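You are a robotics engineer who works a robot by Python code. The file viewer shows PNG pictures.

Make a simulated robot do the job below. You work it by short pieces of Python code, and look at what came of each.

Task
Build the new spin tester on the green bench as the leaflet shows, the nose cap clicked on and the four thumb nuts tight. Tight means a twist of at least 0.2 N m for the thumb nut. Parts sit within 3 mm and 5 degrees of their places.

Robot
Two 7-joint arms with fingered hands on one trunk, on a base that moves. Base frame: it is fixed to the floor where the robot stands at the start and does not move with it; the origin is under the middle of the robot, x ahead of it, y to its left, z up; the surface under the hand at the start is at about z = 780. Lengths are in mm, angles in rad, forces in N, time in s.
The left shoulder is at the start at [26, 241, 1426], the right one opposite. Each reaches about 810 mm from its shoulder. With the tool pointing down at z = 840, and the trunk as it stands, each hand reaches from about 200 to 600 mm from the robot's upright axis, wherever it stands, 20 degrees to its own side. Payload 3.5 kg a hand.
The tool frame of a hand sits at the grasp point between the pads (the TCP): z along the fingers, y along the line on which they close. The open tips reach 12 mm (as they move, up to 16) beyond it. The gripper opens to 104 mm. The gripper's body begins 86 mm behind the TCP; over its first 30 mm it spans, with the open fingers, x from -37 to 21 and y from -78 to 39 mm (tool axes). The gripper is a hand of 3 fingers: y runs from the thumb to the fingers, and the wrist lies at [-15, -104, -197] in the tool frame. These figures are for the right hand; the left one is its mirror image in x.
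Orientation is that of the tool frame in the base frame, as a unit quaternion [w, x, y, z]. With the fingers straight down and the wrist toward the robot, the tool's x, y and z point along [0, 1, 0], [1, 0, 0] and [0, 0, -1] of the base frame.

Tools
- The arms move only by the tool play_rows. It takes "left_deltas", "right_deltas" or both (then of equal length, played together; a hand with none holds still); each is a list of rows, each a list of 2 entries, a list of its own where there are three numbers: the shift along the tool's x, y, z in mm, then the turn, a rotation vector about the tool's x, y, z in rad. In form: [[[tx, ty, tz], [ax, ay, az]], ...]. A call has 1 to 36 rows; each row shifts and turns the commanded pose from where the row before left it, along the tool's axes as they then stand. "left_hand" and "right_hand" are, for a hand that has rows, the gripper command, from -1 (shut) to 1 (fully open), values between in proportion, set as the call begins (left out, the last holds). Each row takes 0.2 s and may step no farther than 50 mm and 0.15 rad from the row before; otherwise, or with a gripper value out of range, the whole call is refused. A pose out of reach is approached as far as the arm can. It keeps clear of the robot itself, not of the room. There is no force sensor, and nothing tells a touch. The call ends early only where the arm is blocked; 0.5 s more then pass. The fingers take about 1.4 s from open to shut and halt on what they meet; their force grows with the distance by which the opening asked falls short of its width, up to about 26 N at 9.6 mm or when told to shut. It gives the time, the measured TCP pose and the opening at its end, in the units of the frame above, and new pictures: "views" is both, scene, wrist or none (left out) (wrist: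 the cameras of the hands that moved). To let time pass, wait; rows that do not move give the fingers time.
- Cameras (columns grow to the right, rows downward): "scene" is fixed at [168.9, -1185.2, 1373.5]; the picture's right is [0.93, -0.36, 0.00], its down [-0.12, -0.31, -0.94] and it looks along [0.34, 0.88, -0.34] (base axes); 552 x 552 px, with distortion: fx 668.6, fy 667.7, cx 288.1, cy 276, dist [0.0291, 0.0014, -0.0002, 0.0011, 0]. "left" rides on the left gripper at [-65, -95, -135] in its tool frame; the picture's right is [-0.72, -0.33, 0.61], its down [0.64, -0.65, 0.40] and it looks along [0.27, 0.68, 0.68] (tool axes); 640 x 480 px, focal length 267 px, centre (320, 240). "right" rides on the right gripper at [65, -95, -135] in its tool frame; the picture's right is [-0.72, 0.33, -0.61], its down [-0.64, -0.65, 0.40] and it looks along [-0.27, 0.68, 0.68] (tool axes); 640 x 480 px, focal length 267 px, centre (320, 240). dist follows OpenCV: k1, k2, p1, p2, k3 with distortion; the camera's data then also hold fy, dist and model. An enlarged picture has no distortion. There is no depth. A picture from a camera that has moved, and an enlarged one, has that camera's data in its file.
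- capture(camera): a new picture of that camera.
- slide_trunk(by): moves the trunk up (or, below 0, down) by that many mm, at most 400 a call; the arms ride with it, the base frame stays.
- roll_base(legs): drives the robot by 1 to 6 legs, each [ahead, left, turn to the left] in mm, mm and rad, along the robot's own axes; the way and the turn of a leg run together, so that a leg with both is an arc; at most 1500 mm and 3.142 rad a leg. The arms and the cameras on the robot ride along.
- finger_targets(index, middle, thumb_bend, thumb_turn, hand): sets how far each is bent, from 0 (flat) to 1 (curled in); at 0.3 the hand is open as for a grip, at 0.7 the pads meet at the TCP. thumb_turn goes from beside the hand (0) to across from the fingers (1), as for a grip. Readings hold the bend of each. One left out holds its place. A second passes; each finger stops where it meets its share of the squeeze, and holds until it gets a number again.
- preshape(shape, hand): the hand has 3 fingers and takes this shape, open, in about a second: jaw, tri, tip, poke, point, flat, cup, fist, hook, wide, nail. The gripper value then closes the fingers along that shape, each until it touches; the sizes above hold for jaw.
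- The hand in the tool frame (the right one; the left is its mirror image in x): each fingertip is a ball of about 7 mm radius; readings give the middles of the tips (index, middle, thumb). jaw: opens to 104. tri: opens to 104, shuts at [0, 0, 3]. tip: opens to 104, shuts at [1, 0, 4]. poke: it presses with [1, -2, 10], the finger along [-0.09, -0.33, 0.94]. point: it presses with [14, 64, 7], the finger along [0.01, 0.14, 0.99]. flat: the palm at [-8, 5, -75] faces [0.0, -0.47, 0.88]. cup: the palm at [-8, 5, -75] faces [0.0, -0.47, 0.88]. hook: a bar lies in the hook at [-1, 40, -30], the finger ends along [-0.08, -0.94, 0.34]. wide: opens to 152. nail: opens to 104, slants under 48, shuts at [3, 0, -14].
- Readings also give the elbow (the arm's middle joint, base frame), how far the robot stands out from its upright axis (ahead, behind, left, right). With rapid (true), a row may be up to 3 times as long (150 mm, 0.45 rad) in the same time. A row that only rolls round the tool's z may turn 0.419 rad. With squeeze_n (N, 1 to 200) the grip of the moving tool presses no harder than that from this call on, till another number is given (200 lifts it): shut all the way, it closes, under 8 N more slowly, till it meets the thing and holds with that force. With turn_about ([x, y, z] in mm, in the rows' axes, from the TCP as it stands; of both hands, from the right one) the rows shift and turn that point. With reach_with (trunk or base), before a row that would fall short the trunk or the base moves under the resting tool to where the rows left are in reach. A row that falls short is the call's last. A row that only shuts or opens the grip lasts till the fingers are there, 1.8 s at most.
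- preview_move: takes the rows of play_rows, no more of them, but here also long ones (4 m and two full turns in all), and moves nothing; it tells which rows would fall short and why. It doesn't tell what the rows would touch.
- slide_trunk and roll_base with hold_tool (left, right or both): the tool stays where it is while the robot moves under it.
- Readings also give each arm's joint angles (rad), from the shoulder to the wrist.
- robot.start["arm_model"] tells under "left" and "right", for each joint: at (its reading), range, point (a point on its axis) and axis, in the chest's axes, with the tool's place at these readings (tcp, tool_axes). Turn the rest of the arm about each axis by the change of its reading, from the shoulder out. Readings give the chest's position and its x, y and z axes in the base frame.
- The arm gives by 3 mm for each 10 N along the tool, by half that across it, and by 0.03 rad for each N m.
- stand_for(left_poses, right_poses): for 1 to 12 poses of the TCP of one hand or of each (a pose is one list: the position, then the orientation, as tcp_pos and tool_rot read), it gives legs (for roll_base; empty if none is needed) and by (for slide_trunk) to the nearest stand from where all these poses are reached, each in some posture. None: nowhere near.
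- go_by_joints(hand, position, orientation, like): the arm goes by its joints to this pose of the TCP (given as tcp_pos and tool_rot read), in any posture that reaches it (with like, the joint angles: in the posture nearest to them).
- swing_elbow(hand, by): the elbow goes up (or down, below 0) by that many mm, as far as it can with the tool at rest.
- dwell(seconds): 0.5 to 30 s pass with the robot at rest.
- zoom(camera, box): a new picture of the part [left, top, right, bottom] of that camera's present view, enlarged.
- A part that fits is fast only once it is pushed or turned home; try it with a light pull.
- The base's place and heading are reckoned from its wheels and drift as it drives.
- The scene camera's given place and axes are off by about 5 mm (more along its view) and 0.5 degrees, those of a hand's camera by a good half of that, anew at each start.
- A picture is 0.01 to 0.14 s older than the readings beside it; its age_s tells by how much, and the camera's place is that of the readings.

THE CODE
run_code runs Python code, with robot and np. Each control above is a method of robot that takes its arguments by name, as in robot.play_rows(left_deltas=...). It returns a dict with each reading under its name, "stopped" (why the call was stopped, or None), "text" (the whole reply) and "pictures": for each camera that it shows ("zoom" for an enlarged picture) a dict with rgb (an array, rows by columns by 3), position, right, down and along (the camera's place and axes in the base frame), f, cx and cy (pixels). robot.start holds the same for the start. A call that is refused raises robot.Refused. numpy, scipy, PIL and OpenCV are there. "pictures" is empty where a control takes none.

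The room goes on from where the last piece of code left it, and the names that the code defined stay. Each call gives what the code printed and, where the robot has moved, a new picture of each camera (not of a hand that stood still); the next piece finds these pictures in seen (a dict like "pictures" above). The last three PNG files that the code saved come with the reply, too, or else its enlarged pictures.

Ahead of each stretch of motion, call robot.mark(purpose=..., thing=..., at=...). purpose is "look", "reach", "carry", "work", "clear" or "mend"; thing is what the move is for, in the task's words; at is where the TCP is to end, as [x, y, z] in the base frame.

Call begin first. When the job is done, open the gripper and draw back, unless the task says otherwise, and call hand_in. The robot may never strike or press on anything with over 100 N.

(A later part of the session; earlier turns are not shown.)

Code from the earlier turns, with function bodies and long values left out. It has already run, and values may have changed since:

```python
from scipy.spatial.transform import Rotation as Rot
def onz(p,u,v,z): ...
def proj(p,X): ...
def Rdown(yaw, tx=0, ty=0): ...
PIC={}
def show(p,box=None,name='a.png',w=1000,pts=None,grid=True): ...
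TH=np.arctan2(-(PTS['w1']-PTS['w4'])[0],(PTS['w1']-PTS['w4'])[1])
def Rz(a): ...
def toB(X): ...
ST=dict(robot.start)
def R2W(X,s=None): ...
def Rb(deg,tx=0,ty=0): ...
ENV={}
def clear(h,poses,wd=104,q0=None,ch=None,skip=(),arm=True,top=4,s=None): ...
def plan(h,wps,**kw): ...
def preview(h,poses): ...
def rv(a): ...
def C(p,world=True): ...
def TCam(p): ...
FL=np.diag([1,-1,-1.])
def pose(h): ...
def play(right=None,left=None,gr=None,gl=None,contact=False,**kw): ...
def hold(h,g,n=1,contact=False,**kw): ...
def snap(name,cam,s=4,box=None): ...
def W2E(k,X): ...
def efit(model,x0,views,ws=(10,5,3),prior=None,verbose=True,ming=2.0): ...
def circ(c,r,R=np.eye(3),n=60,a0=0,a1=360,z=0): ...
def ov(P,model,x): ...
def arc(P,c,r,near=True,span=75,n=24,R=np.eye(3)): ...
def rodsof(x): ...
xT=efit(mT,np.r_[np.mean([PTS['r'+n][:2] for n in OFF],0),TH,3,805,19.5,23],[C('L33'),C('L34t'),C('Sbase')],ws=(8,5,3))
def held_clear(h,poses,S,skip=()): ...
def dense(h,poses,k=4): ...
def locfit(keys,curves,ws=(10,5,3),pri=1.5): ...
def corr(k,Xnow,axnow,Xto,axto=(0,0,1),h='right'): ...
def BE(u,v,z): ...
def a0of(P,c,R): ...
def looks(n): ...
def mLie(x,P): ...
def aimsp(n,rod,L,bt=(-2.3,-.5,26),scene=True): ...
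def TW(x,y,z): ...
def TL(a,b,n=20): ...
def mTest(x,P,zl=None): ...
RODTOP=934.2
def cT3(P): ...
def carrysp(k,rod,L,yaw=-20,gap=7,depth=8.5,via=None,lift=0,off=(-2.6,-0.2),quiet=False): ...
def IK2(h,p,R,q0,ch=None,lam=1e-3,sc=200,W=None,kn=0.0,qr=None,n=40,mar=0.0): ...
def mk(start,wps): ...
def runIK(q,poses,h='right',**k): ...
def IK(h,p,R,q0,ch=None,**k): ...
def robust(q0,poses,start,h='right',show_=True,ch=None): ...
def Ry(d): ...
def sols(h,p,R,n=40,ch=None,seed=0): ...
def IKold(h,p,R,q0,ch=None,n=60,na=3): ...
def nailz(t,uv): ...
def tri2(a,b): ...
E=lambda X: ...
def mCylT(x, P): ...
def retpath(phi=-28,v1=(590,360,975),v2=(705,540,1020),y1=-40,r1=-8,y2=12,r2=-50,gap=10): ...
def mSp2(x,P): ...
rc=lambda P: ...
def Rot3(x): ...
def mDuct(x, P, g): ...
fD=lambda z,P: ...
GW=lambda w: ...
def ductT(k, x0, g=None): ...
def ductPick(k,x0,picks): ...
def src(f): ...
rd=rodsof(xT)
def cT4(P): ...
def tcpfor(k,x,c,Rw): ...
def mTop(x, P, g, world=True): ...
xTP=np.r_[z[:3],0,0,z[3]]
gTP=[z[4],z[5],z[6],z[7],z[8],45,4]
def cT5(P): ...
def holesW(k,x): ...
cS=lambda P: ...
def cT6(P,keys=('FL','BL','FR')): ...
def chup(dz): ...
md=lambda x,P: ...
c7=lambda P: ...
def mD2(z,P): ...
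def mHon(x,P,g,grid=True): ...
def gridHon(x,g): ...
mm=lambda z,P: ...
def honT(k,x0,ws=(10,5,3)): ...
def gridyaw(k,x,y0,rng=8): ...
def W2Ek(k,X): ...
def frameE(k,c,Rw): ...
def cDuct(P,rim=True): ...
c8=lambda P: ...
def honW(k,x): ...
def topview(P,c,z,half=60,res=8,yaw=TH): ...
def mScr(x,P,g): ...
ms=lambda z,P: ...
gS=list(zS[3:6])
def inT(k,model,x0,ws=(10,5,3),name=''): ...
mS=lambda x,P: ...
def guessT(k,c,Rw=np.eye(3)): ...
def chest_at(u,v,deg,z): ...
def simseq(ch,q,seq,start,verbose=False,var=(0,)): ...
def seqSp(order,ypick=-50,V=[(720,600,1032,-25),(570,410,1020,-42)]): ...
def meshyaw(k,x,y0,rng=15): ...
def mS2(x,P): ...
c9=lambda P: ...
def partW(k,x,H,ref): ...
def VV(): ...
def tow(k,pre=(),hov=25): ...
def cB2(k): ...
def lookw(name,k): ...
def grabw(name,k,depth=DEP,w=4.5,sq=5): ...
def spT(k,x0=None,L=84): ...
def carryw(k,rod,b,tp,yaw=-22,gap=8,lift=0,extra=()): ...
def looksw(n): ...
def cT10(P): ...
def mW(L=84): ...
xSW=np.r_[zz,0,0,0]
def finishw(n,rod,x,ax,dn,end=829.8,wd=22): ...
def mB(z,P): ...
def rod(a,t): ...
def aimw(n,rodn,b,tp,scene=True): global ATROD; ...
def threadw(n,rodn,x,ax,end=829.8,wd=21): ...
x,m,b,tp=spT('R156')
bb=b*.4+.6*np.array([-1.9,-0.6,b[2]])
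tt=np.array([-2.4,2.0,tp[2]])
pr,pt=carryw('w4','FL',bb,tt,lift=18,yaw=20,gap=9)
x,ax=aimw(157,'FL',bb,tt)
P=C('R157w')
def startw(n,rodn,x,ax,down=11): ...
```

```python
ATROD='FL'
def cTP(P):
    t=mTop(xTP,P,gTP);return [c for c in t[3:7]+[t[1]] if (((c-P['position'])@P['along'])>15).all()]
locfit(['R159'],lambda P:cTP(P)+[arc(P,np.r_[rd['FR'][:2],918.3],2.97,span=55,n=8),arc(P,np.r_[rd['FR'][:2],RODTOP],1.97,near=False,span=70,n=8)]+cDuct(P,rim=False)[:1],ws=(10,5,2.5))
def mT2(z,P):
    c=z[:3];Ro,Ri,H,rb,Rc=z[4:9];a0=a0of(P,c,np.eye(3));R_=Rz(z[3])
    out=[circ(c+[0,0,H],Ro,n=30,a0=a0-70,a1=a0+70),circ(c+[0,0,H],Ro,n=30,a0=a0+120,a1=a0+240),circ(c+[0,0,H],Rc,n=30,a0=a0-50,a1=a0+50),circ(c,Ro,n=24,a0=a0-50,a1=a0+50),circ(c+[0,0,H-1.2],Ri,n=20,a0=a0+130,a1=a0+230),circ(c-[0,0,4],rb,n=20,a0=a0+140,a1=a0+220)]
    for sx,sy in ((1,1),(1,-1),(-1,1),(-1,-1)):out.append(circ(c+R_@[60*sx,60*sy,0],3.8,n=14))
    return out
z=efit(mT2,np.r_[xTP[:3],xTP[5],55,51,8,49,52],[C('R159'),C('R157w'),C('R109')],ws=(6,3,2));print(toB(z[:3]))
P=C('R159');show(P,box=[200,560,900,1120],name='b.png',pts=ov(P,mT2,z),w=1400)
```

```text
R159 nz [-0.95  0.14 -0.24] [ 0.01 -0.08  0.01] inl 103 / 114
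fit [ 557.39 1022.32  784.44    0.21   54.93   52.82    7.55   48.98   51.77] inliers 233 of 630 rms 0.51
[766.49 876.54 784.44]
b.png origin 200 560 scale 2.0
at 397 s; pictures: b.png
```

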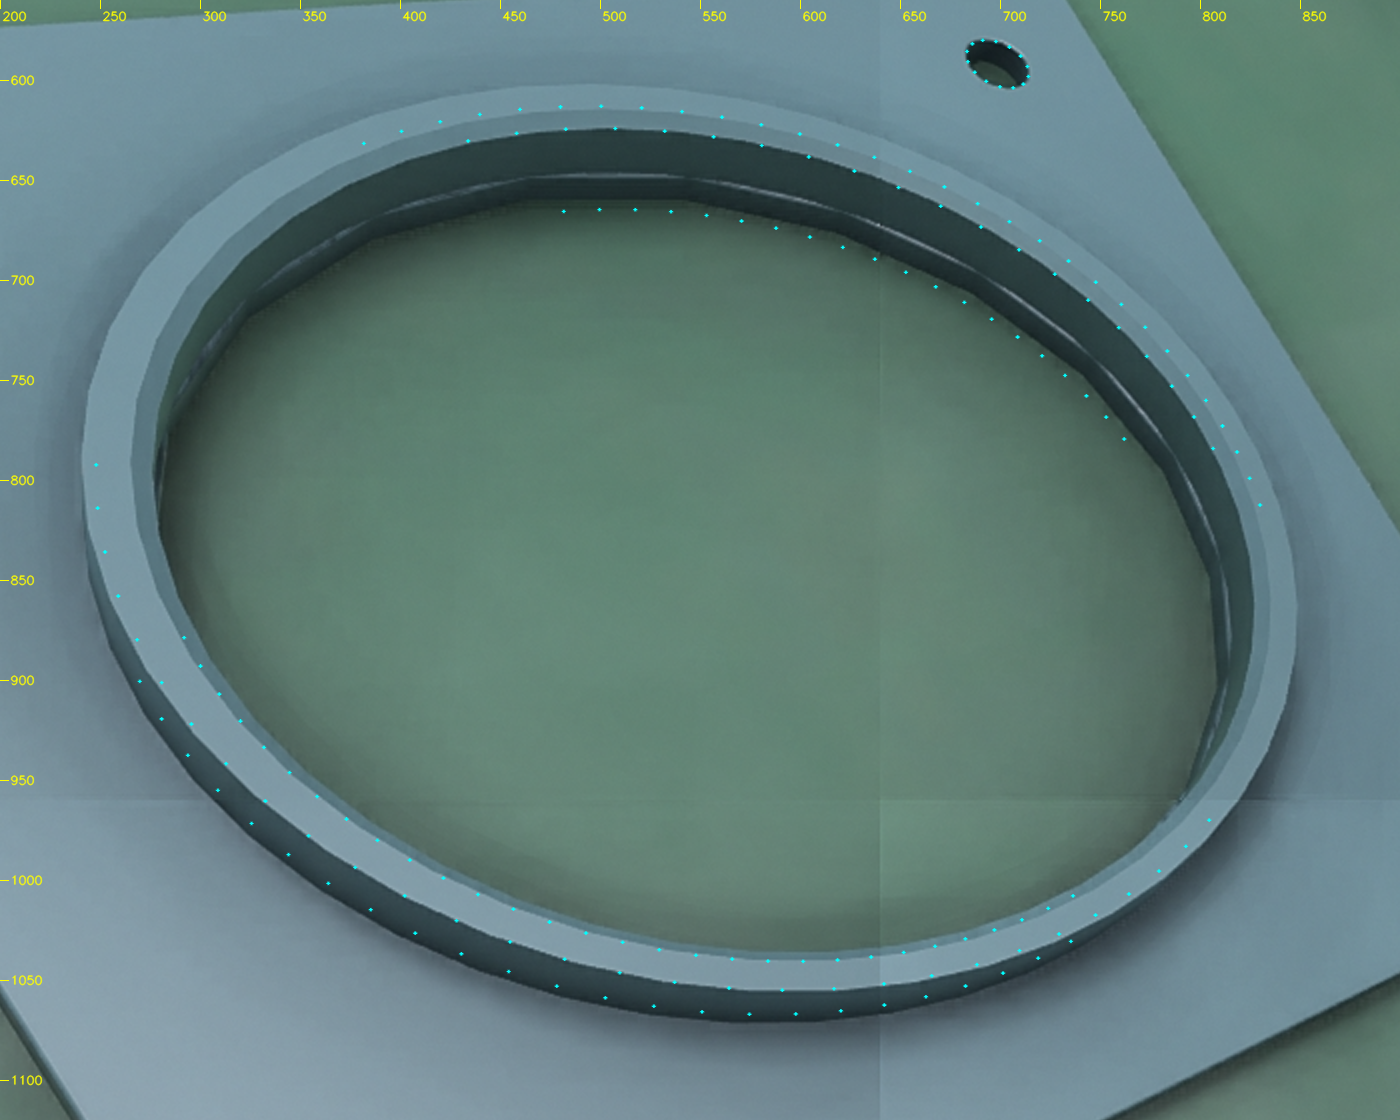

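```python
z=efit(mT2,np.r_[xTP[:3],xTP[5],56.2,51.3,9.8,50.8,53],[C('R159'),C('R157w'),C('R109')],ws=(4,2.5,2));print(toB(z[:3]))
P=C('R159');show(P,box=[200,560,900,1120],name='b.png',pts=ov(P,mT2,z),w=1400)
P=C('R157w');show(P,box=[200,820,780,1260],name='a.png',pts=ov(P,mT2,z),w=1160)
```

```text
fit [ 557.6  1022.53  784.09    0.21   55.99   50.94   10.12   50.43   52.66] inliers 427 of 630 rms 0.33
[766.74 876.69 784.09]
b.png origin 200 560 scale 2.0
a.png origin 200 820 scale 2.0
at 397 s; pictures: b.png, a.png
```

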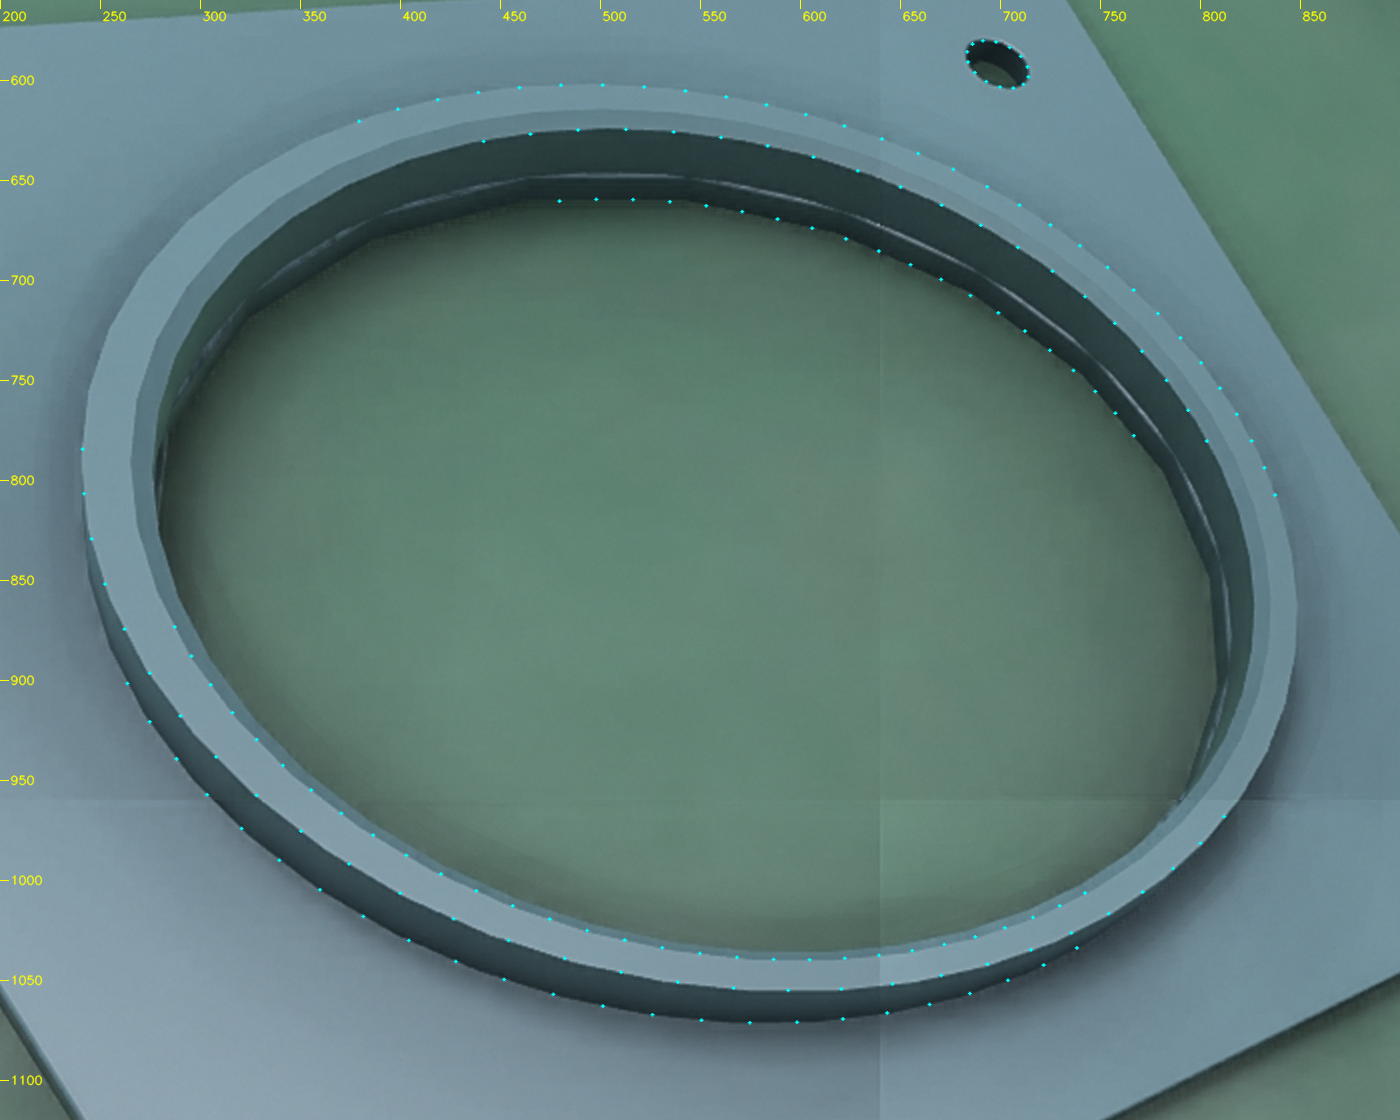

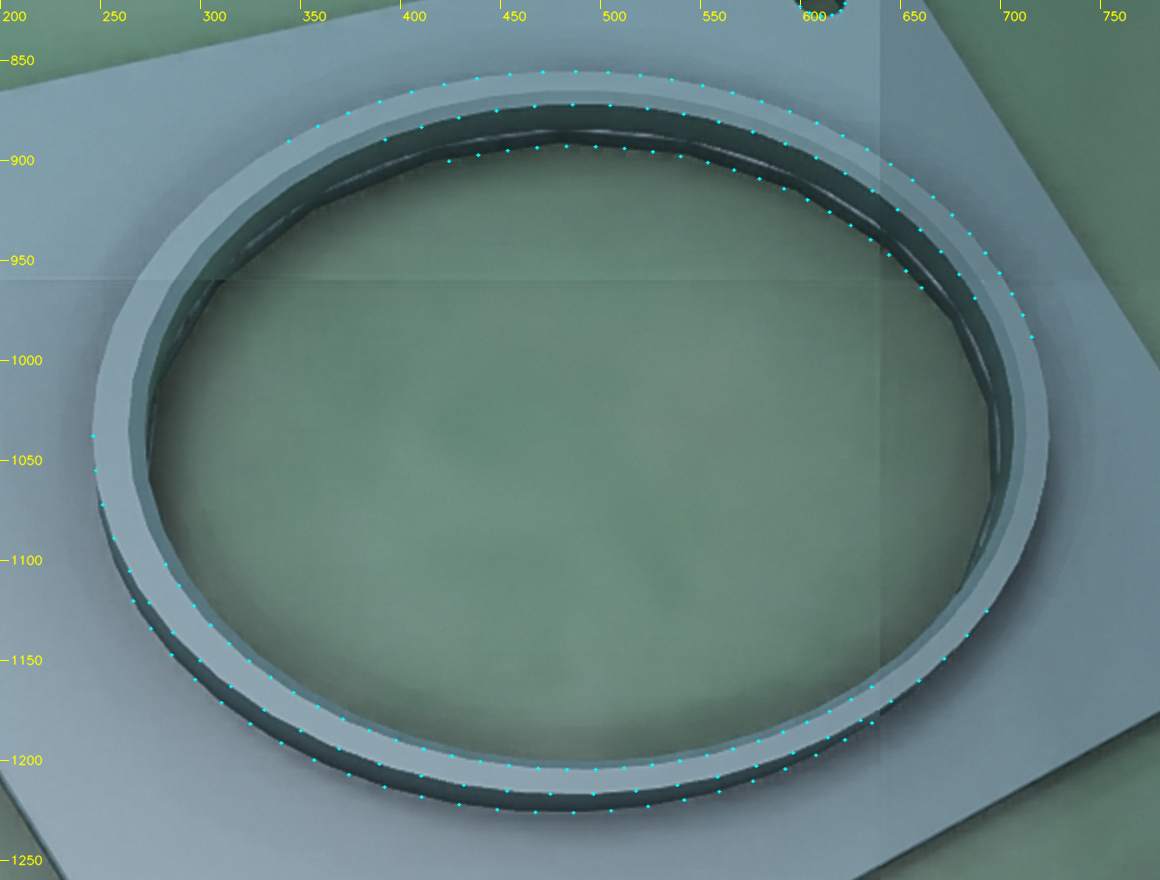

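```python
xTP=np.r_[z[:3],0,0,z[3]];gTP=[74.2,3.8,z[4],z[8],z[6],50.4,4]
def mTop2(x,P):
    R_=Rot3(x[3:6]);c=np.array(x[:3]);a=R_[:,2];a0=a0of(P,c,R_);H=10.1;hw=74.3
    out=[circ(c+a*H,56,R_,48),circ(c+a*H,52.66,R_,24,a0-70,a0+70),circ(c+a*(H-1.2),50.94,R_,20,a0+120,a0+240),circ(c,56,R_,20,a0-45,a0+45)]
    for sx,sy in ((1,1),(1,-1),(-1,1),(-1,-1)):out.append(circ(c+R_@[60*sx,60*sy,0],3.8,R_,14))
    for k in range(4):
        Rk=R_@Rz(k*np.pi/2);dk=Rk.T@(P['position']-c)
        if dk[0]>-30:out.append(np.linspace(c+Rk@[hw,-hw+6,-4 if dk[0]>hw else 0],c+Rk@[hw,hw-6,-4 if dk[0]>hw else 0],16))
    return out
ENV['topplate']=('b',np.array([766.7,876.7,782]),np.array([74.5,74.5,2]),np.eye(3));ENV['collar']=('c',np.array([766.7,876.7]),56,784,794.2)
ENV['discs']=('b',np.array([605,880,793]),np.array([68,150,13]),np.eye(3))
p,R=pose('right');Rg=Rb(4)@rv(np.radians([-0.75,-2.5,0]))
pg=W2Ek('R159',xTP[:3])-Rg@np.array([-2.0,0,8.8]);print(toB(R2W(pg)))
ps=plan('right',[(p+[0,0,58],R,26),(BE(772,810,958),Rb(12)),(pg+[0,0,80],Rg),(pg+[0,0,22],Rg,20)],v=36,rnd=16)
d=dense('right',ps);clear('right',d[:14],60,top=4);clear('right',d[14:],128,top=6);robust(ST['right_joint angles'],ps+[(pg,Rg)],(p,R));preview('right',ps+[(pg,Rg)]);print(len(ps))
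```

```text
[766.93 878.74 792.91]
right clear: [('scr', 6, 'finger', 2), ('duct', 10, 'finger', 0), ('wFL', 21, 'finger', 1), ('rodFL', 26, 'finger', 1)] ('ikerr 0.1', 'q', [0.54, 0.71, -0.42, 1.64, 0.53, -1.22, 0.46], 'elbow', [477.0, 516.0, 1108.0])
right clear: [('discs', 14, 'finger', 37), ('collar', 15, 'finger', 37), ('topplate', 19, 'finger', 37), ('table', 22, 'finger', 37), ('scr', 49, 'finger', 0), ('rodBL', 54, 'finger', 0)] ('ikerr 0.1', 'q', [0.67, 0.21, -0.65, 1.0, -0.03, -1.01, 0.91], 'elbow', [468.0, 668.0, 1073.0])
end [ 0.69  0.18 -0.66  0.89 -0.05 -0.92  0.94] err 0.1 margin [1.63 0.59 1.91 0.85 2.31 0.68 2.06] | j1 of variants [0.69, 0.69, 0.69, 0.69] errs [0, 0, 0, 0] max j2 0.73
every row is in reach
13
at 397 s; pictures: scene
```

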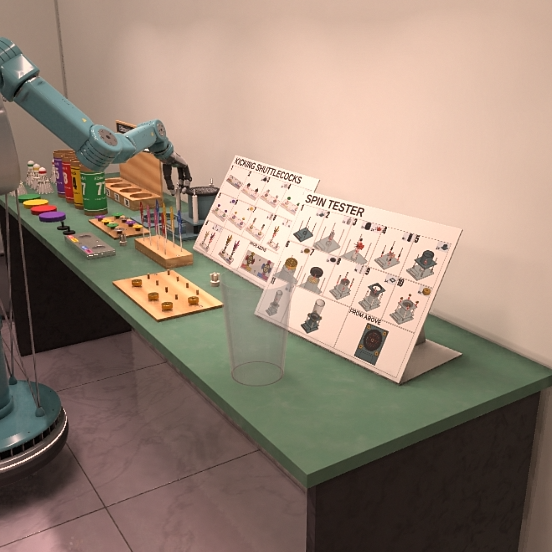

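```python
robot.mark(purpose='reach',thing='top plate',at=pg.tolist())
play(right=ps,gr=GW(126))
snap('R160','right',4)
xPT,mpt=inT('R160',mTop2,guessT('R160',xTP[:3],Rz(xTP[5])),name='top plate',ws=(14,8,4,2.5))
show(PIC['R160'],box=[300,600,1700,1900],name='b.png',pts=ov(TCam('R160'),mpt,xPT),w=1200)
```

```text
right meas-cmd [ 1.   1.8 -0.5] [-0.11 -0.24  0.05]
right t 400.4 tcp [ 571.65 1006.59  814.54] benchW [767.9 879.9 814.5] yaw/tilt [ 4.06 -0.91 -2.64] w 125.0 q [0.667, 0.202, -0.627, 0.998, -0.052, -1.007, 0.902] elbowB [ 465.  673. 1074.] tips [[5.7, 68.9, -3.1], [-11.2, 71.1, -1.8], [0.0, -70.4, -4.3]]
top plate in tool [-1.95 -0.   30.3 ] angles [  1.09  -2.85 -96.4 ]
b.png origin 300 600 scale 0.8571
at 400 s; pictures: scene, right, b.png
```

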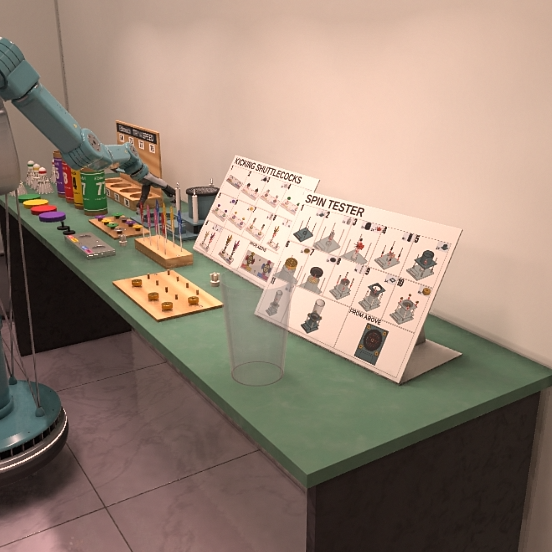

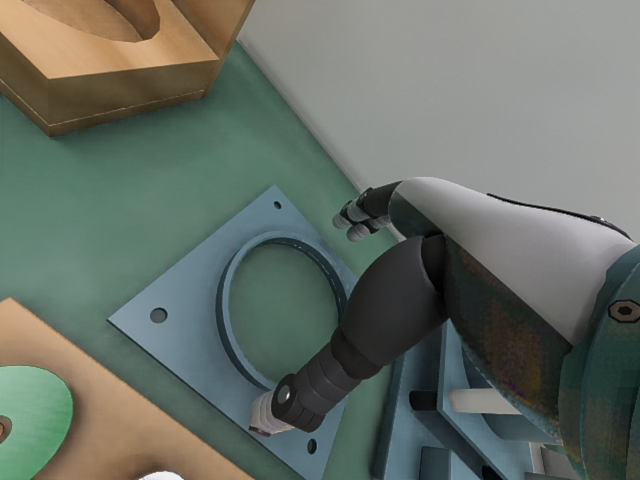

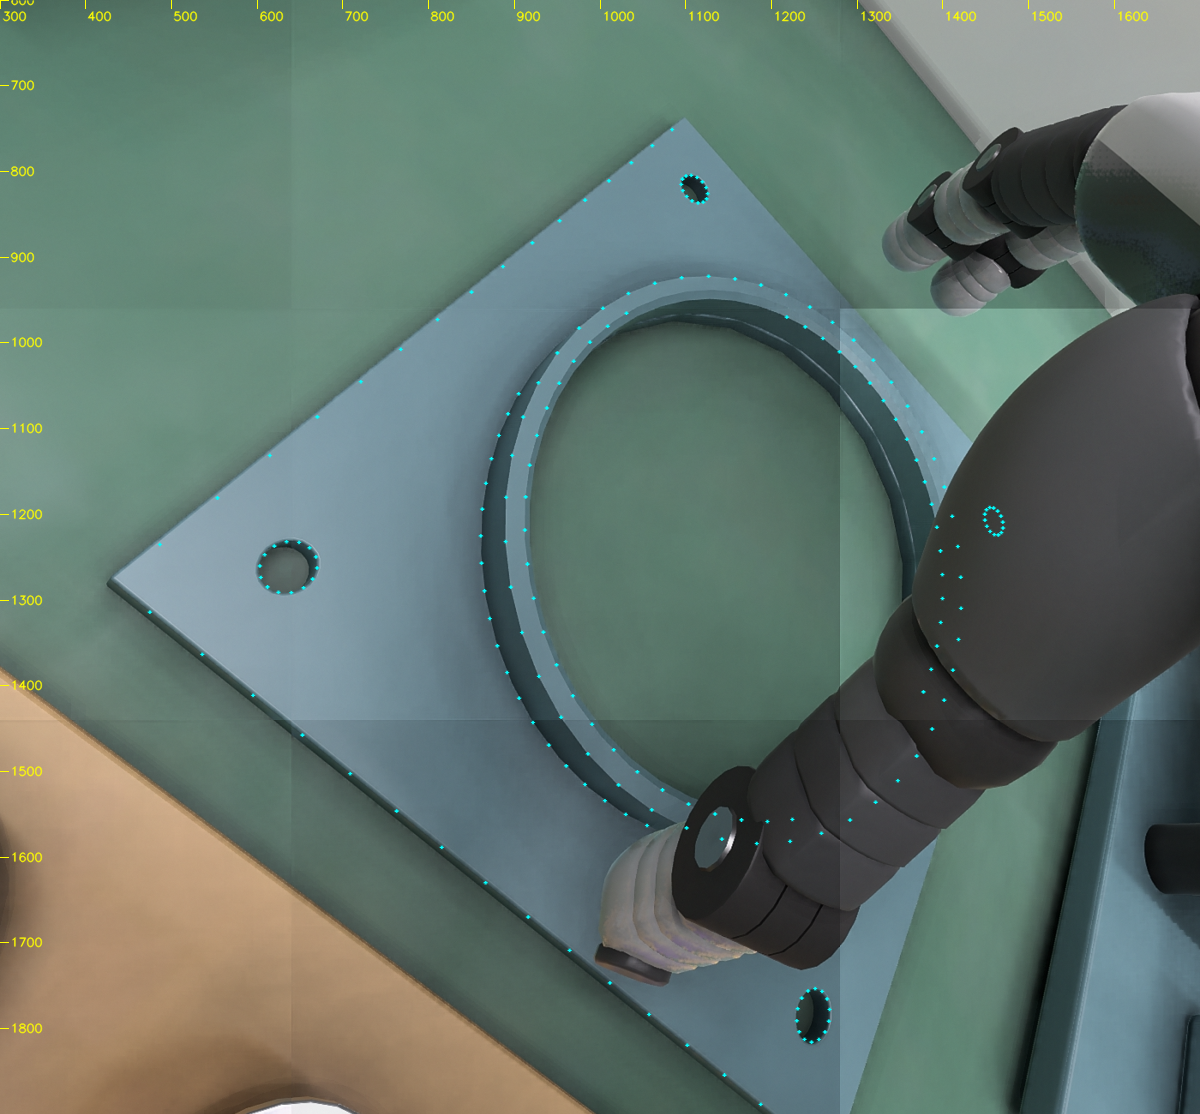

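```python
p,R=pose('right');t=FL@xPT[:3];tgt=np.array([-2.0,-0.3,8.7])
pg=p+R@t-R@tgt
play(right=plan('right',[(pg+[0,0,10],R,9),(pg,R,6)],rnd=4,ease=1.5))
snap('R161','right',4);xPT,mpt=inT('R161',mTop2,np.r_[FL.T@tgt,xPT[3:]],name='top plate',ws=(14,8,4,2.5))
p,R=pose('right');d=R@(FL@xPT[:3]-tgt);print(d)
play(right=[(p+d,R)],gr=GW(99),contact=True,squeeze_n=10)
if ST['right_width']>112:hold('right',GW(99),1,contact=True)
snap('R162','right',4);xPT,mpt=inT('R162',mTop2,xPT,name='top plate',ws=(14,8,4,2.5));print(ST['right_bend'])
snap('S162','scene',6,box=[110,185,202,277])
show(PIC['R162'],box=[300,600,1700,1900],name='b.png',pts=ov(TCam('R162'),mpt,xPT),w=1200);show(PIC['S162'],name='a.png')
```

```text
right meas-cmd [-1.3 -0.9 -0.4] [-0.11  0.09 -0.04]
right t 401.9 tcp [ 571.9  1005.44  792.8 ] benchW [768.  878.7 792.8] yaw/tilt [ 4.04 -0.85 -2.68] w 125.0 q [0.675, 0.175, -0.63, 0.888, -0.077, -0.92, 0.923] elbowB [ 466.  677. 1073.] tips [[5.7, 68.9, -3.1], [-11.2, 71.1, -1.8], [0.0, -70.4, -4.3]]
top plate in tool [-1.89  0.34  8.64] angles [  1.19  -2.89 -96.5 ]
[0.58 0.29 0.06]
right meas-cmd [ 0.5 -0.3  1.4] [ 0.05 -0.09  0.01]
right t 403.3 tcp [ 572.48 1005.73  792.87] benchW [768.6 878.9 792.9] yaw/tilt [ 4.04 -0.85 -2.68] w 106.6 q [0.677, 0.176, -0.63, 0.89, -0.073, -0.922, 0.92] elbowB [ 466.  678. 1075.] tips [[5.8, 61.2, 2.4], [-11.7, 61.1, 3.5], [0.0, -61.5, 1.6]]
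top plate in tool [-1.91  0.44  9.89] angles [  1.2   -2.83 -96.65]
[0.29, 0.29, 0.34, 0.97]
b.png origin 300 600 scale 0.8571
a.png origin 0 0 scale 1.8116
at 403 s; pictures: scene, right, b.png, a.png
```

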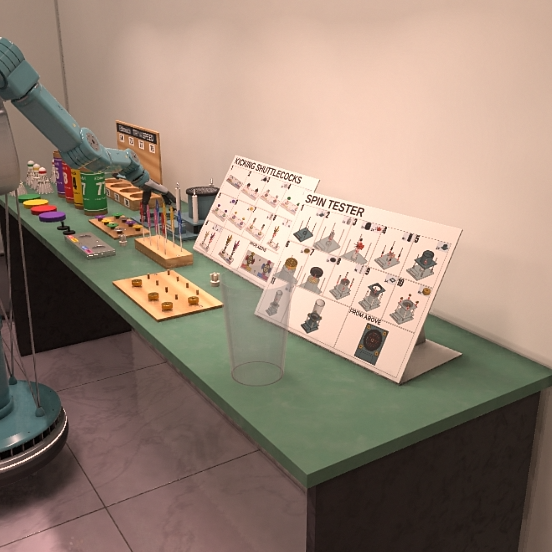

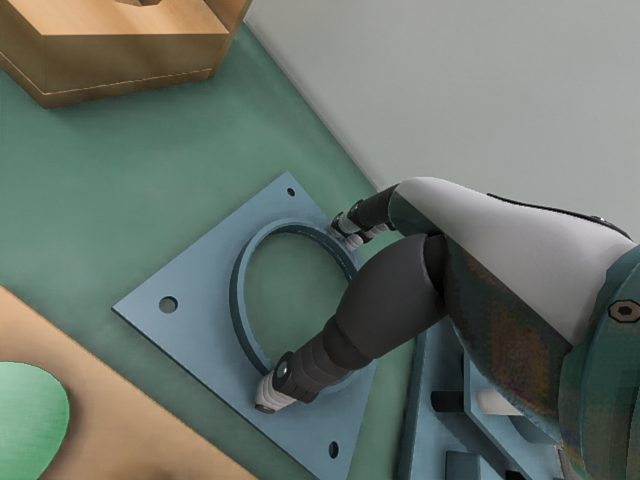

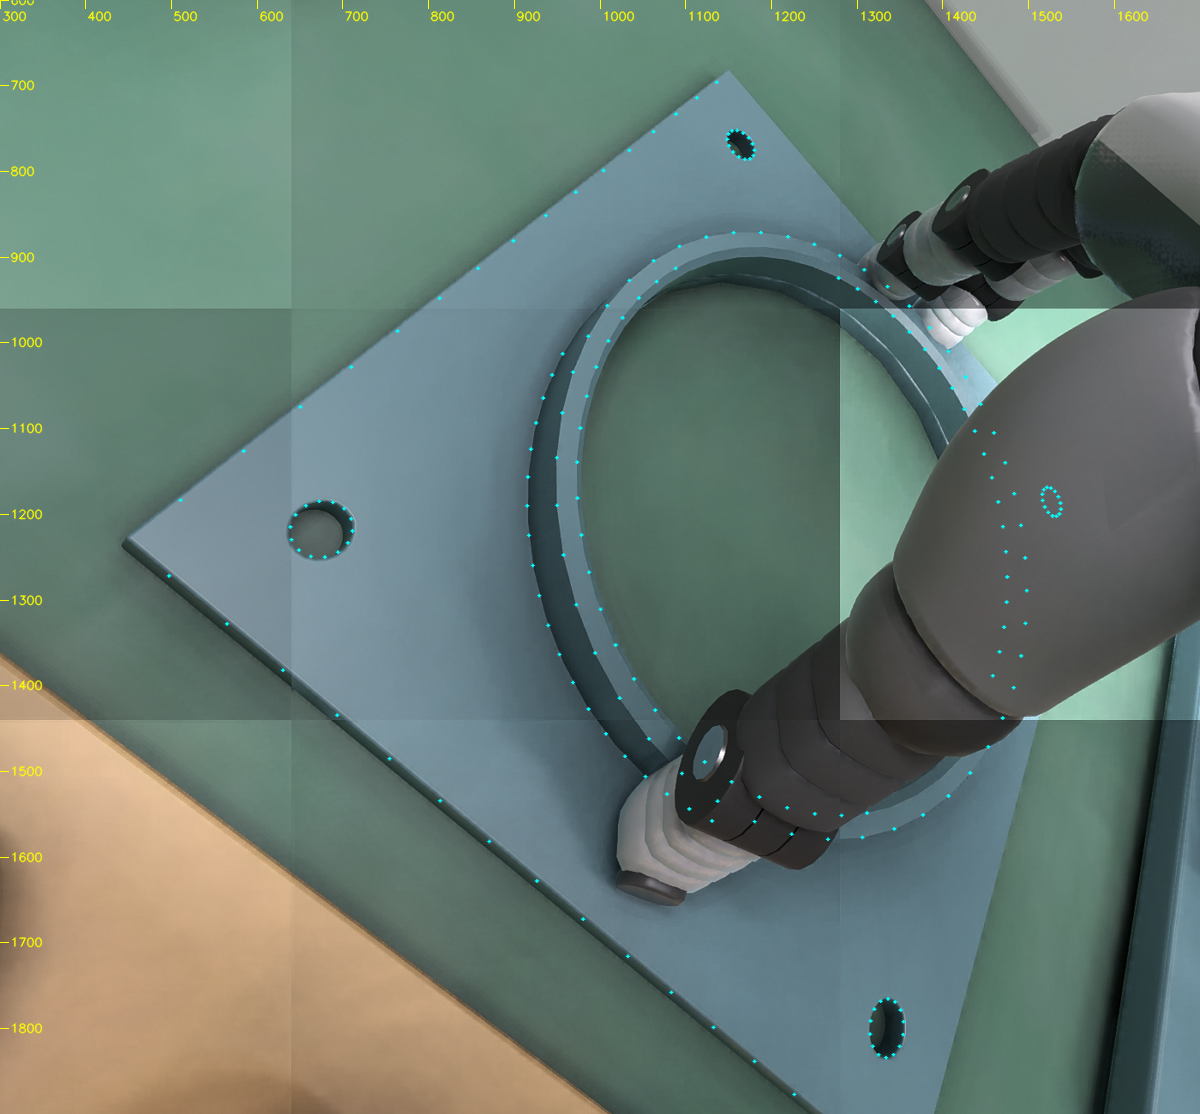

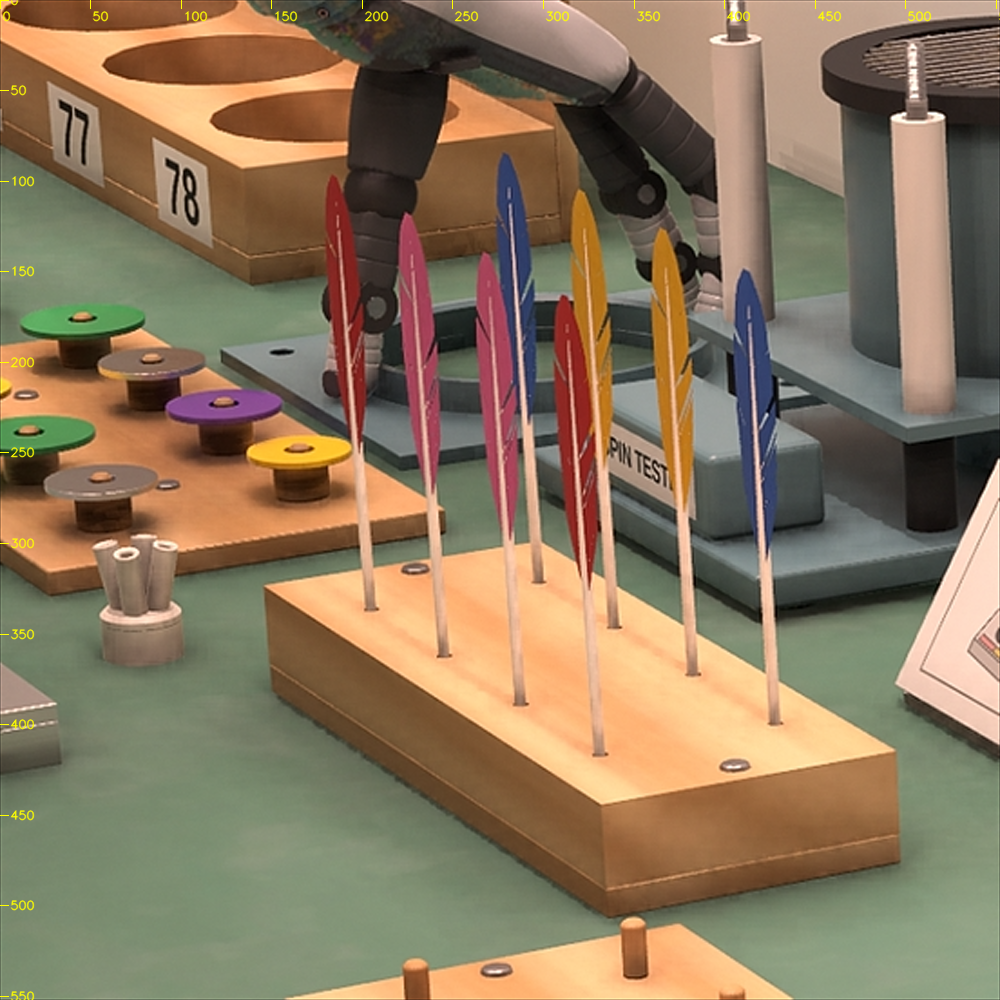

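```python
p,R=pose('right')
robot.mark(purpose='carry',thing='top plate',at=BE(840,680,926).tolist())
play(right=plan('right',[(p+[0,0,18],R)],v=6,ease=2))
snap('R163','right',4);xPT,mpt=inT('R163',mTop2,xPT,name='top plate',ws=(14,8,4,2.5));print(ST['right_bend'])
show(PIC['R163'],box=[300,600,1700,1900],name='b.png',pts=ov(TCam('R163'),mpt,xPT),w=1000)
```

```text
right meas-cmd [-0.9 -1.4 -0. ] [-0.04 -0.1  -0.05]
right t 404.6 tcp [ 572.14 1005.23  810.85] benchW [768.2 878.5 810.9] yaw/tilt [ 4.02 -0.88 -2.71] w 106.4 q [0.675, 0.213, -0.66, 0.983, -0.035, -0.991, 0.923] elbowB [ 470.  668. 1073.] tips [[5.9, 60.4, 2.4], [-11.7, 61.1, 3.5], [0.0, -61.5, 1.6]]
top plate in tool [-2.15  0.33 10.79] angles [  0.87  -2.32 -96.68]
[0.3, 0.29, 0.27, 0.97]
b.png origin 300 600 scale 0.7143
at 405 s; pictures: scene, right, b.png
```

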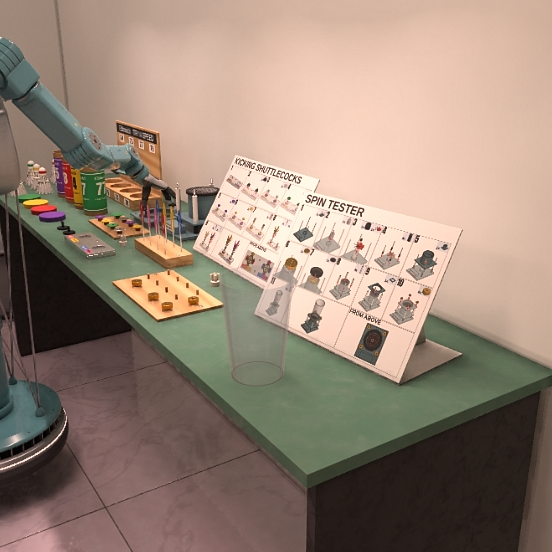

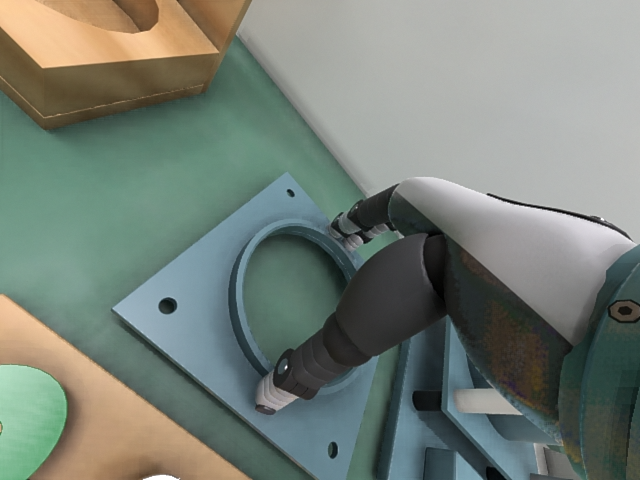

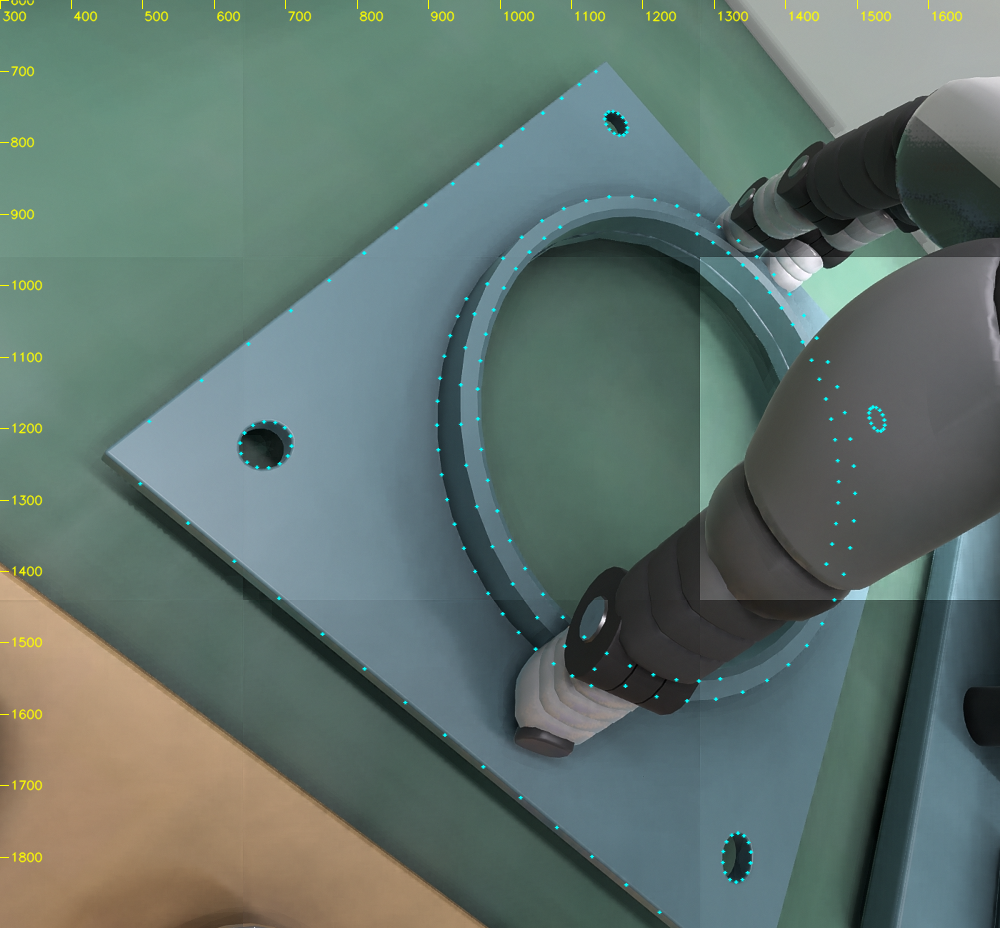

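```python
pt,Rt_=tcpfor('R157w',xPT,np.r_[xT[:2],RODTOP+4+13],Rz(xT[2]));print(toB(R2W(pt)),Rot.from_matrix(Rdown(TH).T@Rt_).as_euler('ZXY',degrees=True))
p,R=pose('right')
ps=plan('right',[(np.r_[p[:2],925],R),(BE(790,835,976),Rt_),(pt+[-4,16,12],Rt_),(pt,Rt_,12)],v=30,rnd=16,ease=3);print(len(ps))
HP=[list(FL@(xPT[:3]+Rot3(xPT[3:])@[a,b_,-4]))+[1] for a in np.linspace(-74,74,9) for b_ in np.linspace(-74,74,9)]
ENV.pop('topplate');ENV.pop('collar');TOPDOWN=False
held_clear('right',dense('right',ps),HP,skip=('table',));robust(ST['right_joint angles'],ps+[(pt-[0,0,35],Rt_)],(p,R));preview('right',ps);clear('right',ps+[(pt-[0,0,35],Rt_)],128,top=3,skip=('table',))
```

```text
[838.8  681.   961.56] [-4.24 -0.88 -2.19]
16
held clear [('rodFR', (13, 62)), ('rodFL', (13, 63)), ('rodBR', (13, 62)), ('rodBL', (14, 63))]
end [ 0.6   0.67 -0.36  1.33  0.42 -1.11  0.5 ] err 0.1 margin [1.75 0.61 1.91 0.95 2.41 0.58 2.08] | j1 of variants [0.6, 0.6, 0.59, 0.6] errs [0, 0, 0, 0] max j2 0.70
every row is in reach
right clear: [('scr', 12, 'finger', 16), ('discs', 15, 'finger', 0), ('duct', 20, 'finger', 16)] ('ikerr 0.1', 'q', [0.6, 0.67, -0.36, 1.33, 0.42, -1.11, 0.5], 'elbow', [486.0, 530.0, 1110.0])
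at 405 s; pictures: scene
```

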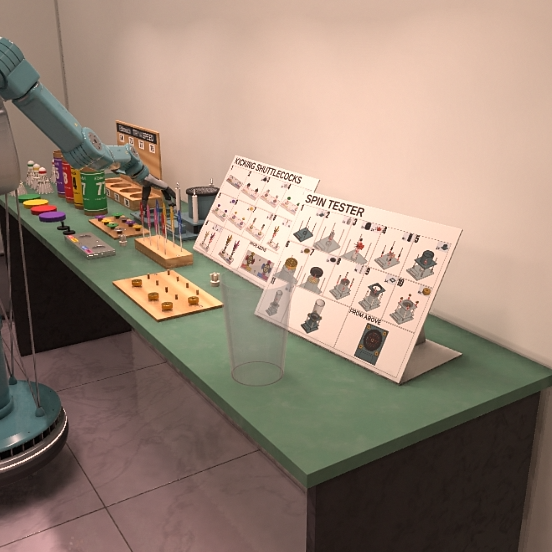

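```python
play(right=ps)
snap('R164','right',4);snap('S164','scene',6,box=[160,140,252,232])
xPT,mpt=inT('R164',mTop2,xPT,name='top plate',ws=(20,10,5,2.5));print(ST['right_bend'])
P=C('R164');show(P,name='b.png',pts=ov(TCam('R164'),mpt,xPT)+[proj(P,c) for c in mScr(xSW,P,gS)[:2]],w=1300);show(PIC['S164'],name='a.png')
```

```text
right meas-cmd [ 0.5 -1.7 -0.3] [-0.14  0.05 -0.27]
right t 408.2 tcp [678.21 822.76 961.34] benchW [839.  679.7 961.3] yaw/tilt [ 4.02 -0.8  -2.28] w 95.8 q [0.621, 0.691, -0.326, 1.403, 0.435, -1.216, 0.487] elbowB [ 490.  527. 1118.] tips [[6.2, 56.2, 4.3], [-11.2, 57.5, 4.5], [-0.4, -57.2, 2.4]]
top plate in tool [-0.72  0.55 10.67] angles [  2.37  -5.   -95.44]
[0.32, 0.32, 0.34, 0.98]
b.png origin 0 0 scale 0.5078
a.png origin 0 0 scale 1.8116
at 408 s; pictures: scene, right, b.png, a.png
```

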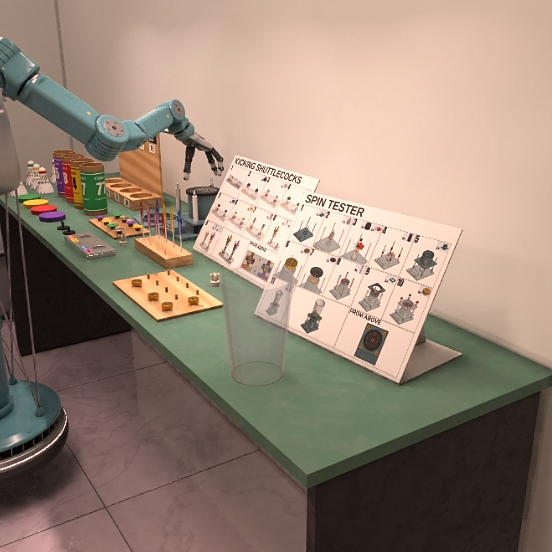

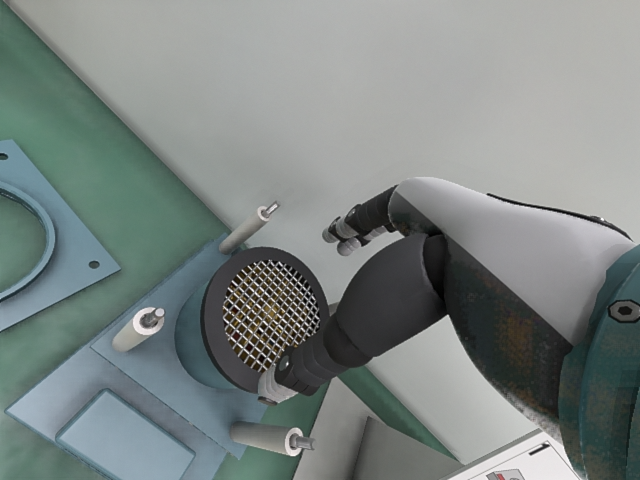

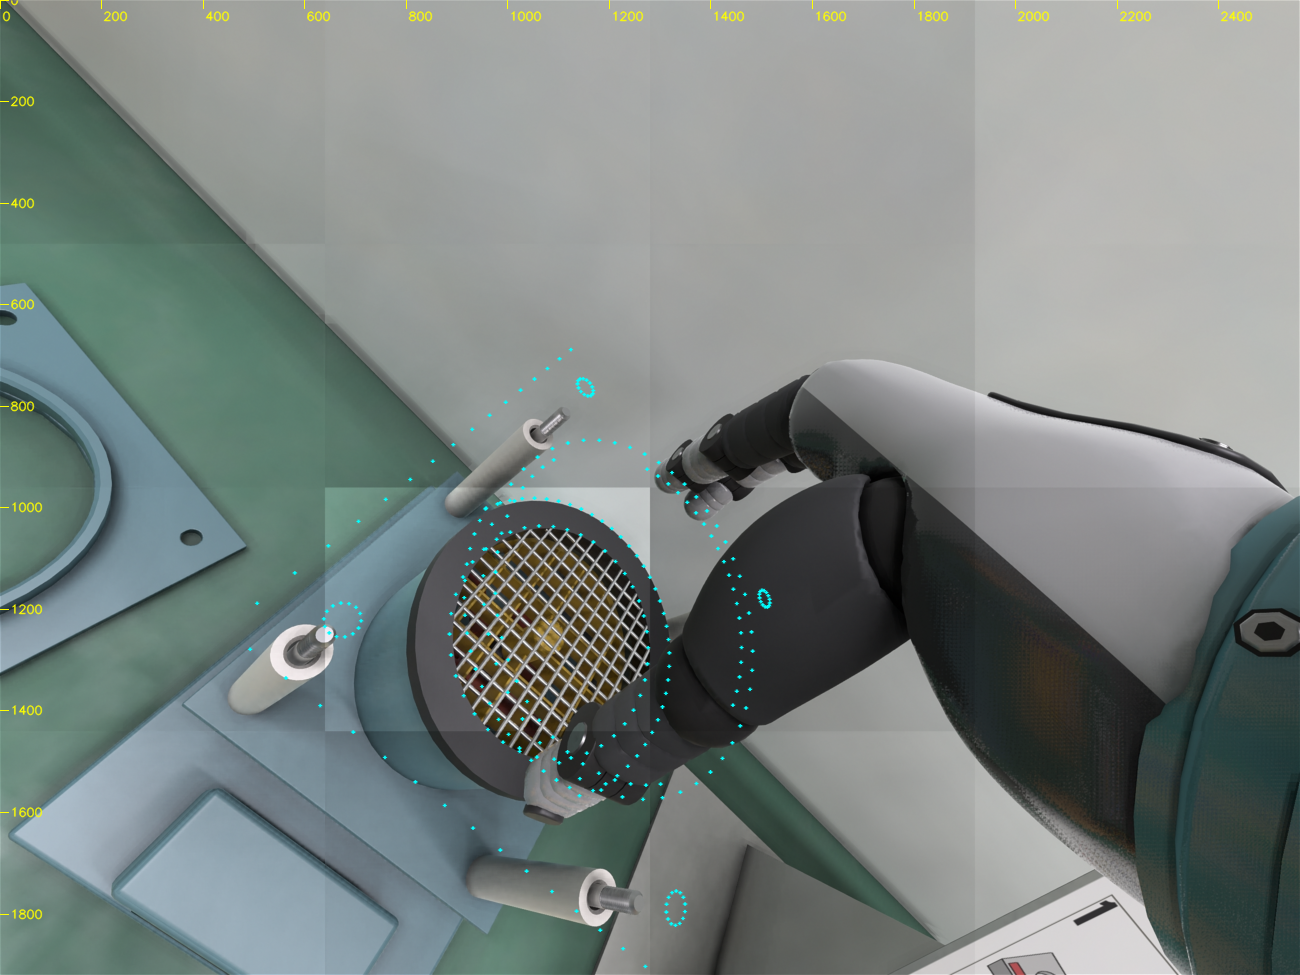

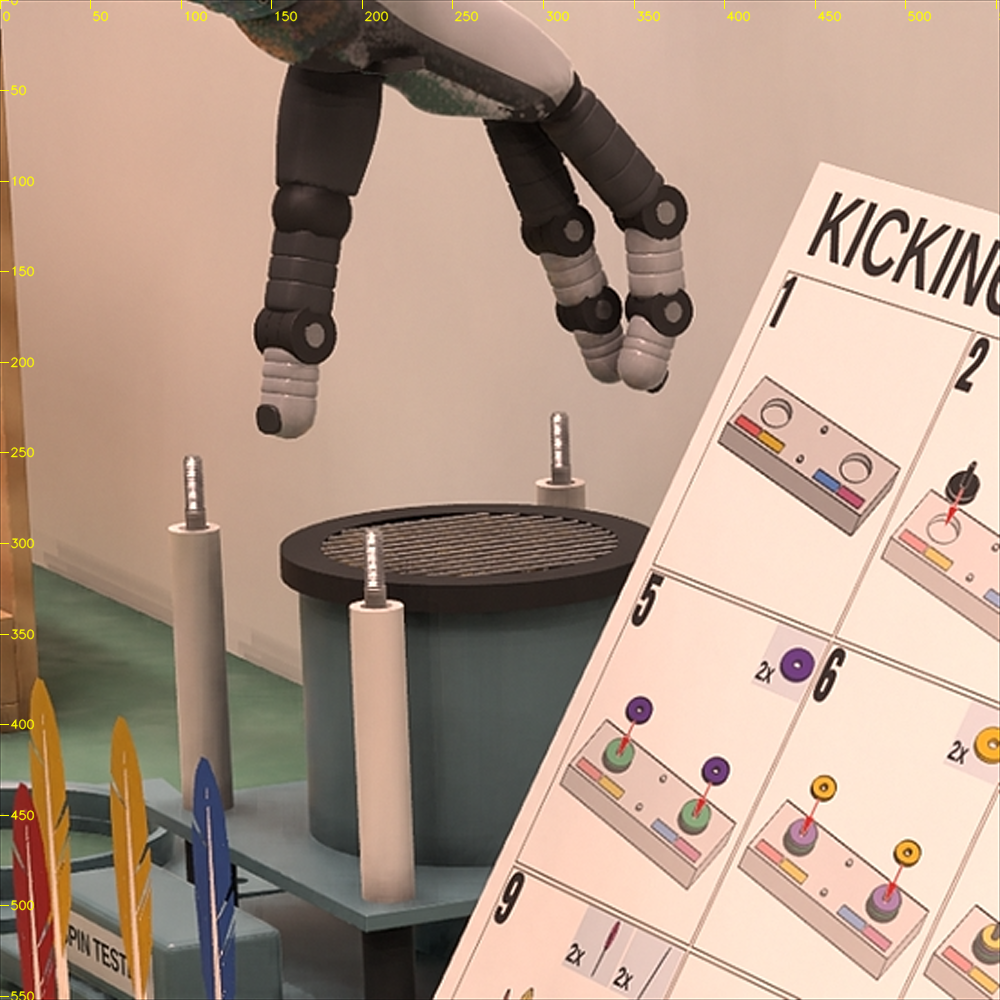

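```python
ATROD=None
locfit(['R164'],cT10,ws=(10,5,2.5));P=C('R164')
a=onz(P,191*2560/1300,537*2560/1300,784.2);b_=onz(P,6*2560/1300,317*2560/1300,784.2);print(toB(a),toB(b_),np.linalg.norm(a-b_))
d=b_-a;yaw=np.arctan2(d[1],d[0])-np.pi/2;c=a-Rz(yaw)@[60,-60,0];print(toB(c),np.degrees(yaw-TH))
snap('S164b','scene',6,box=[110,185,202,277]);S=C('S164b')
z=efit(lambda z,P:mTop2(np.r_[z[:2],784.2,0,0,z[2]],P),np.r_[c[:2],yaw],[P],ws=(8,4,2.5));print(toB(np.r_[z[:2],0]),np.degrees(z[2]-TH))
xTP=np.r_[z[:2],784.2,0,0,z[2]]
show(P,box=[0,500,700,1400],name='b.png',pts=ov(P,mTop2,xTP));show(S,name='a.png',pts=ov(S,mTop2,xTP))
```

```text
R164 nz [-1.31  1.4   0.23] [-0.   -0.18 -0.01] inl 99 / 105
[819.23 809.25 784.2 ] [838.68 927.71 784.2 ] 120.04589886958244
[769.74 878.18 784.2 ] -9.32125686742505
fit [ 559.87 1024.01    0.06] inliers 57 of 216 rms 0.43
[769.28 877.64   0.  ] -8.882366512821193
b.png origin 0 500 scale 1.1111
a.png origin 0 0 scale 1.8116
at 408 s; pictures: b.png, a.png
```

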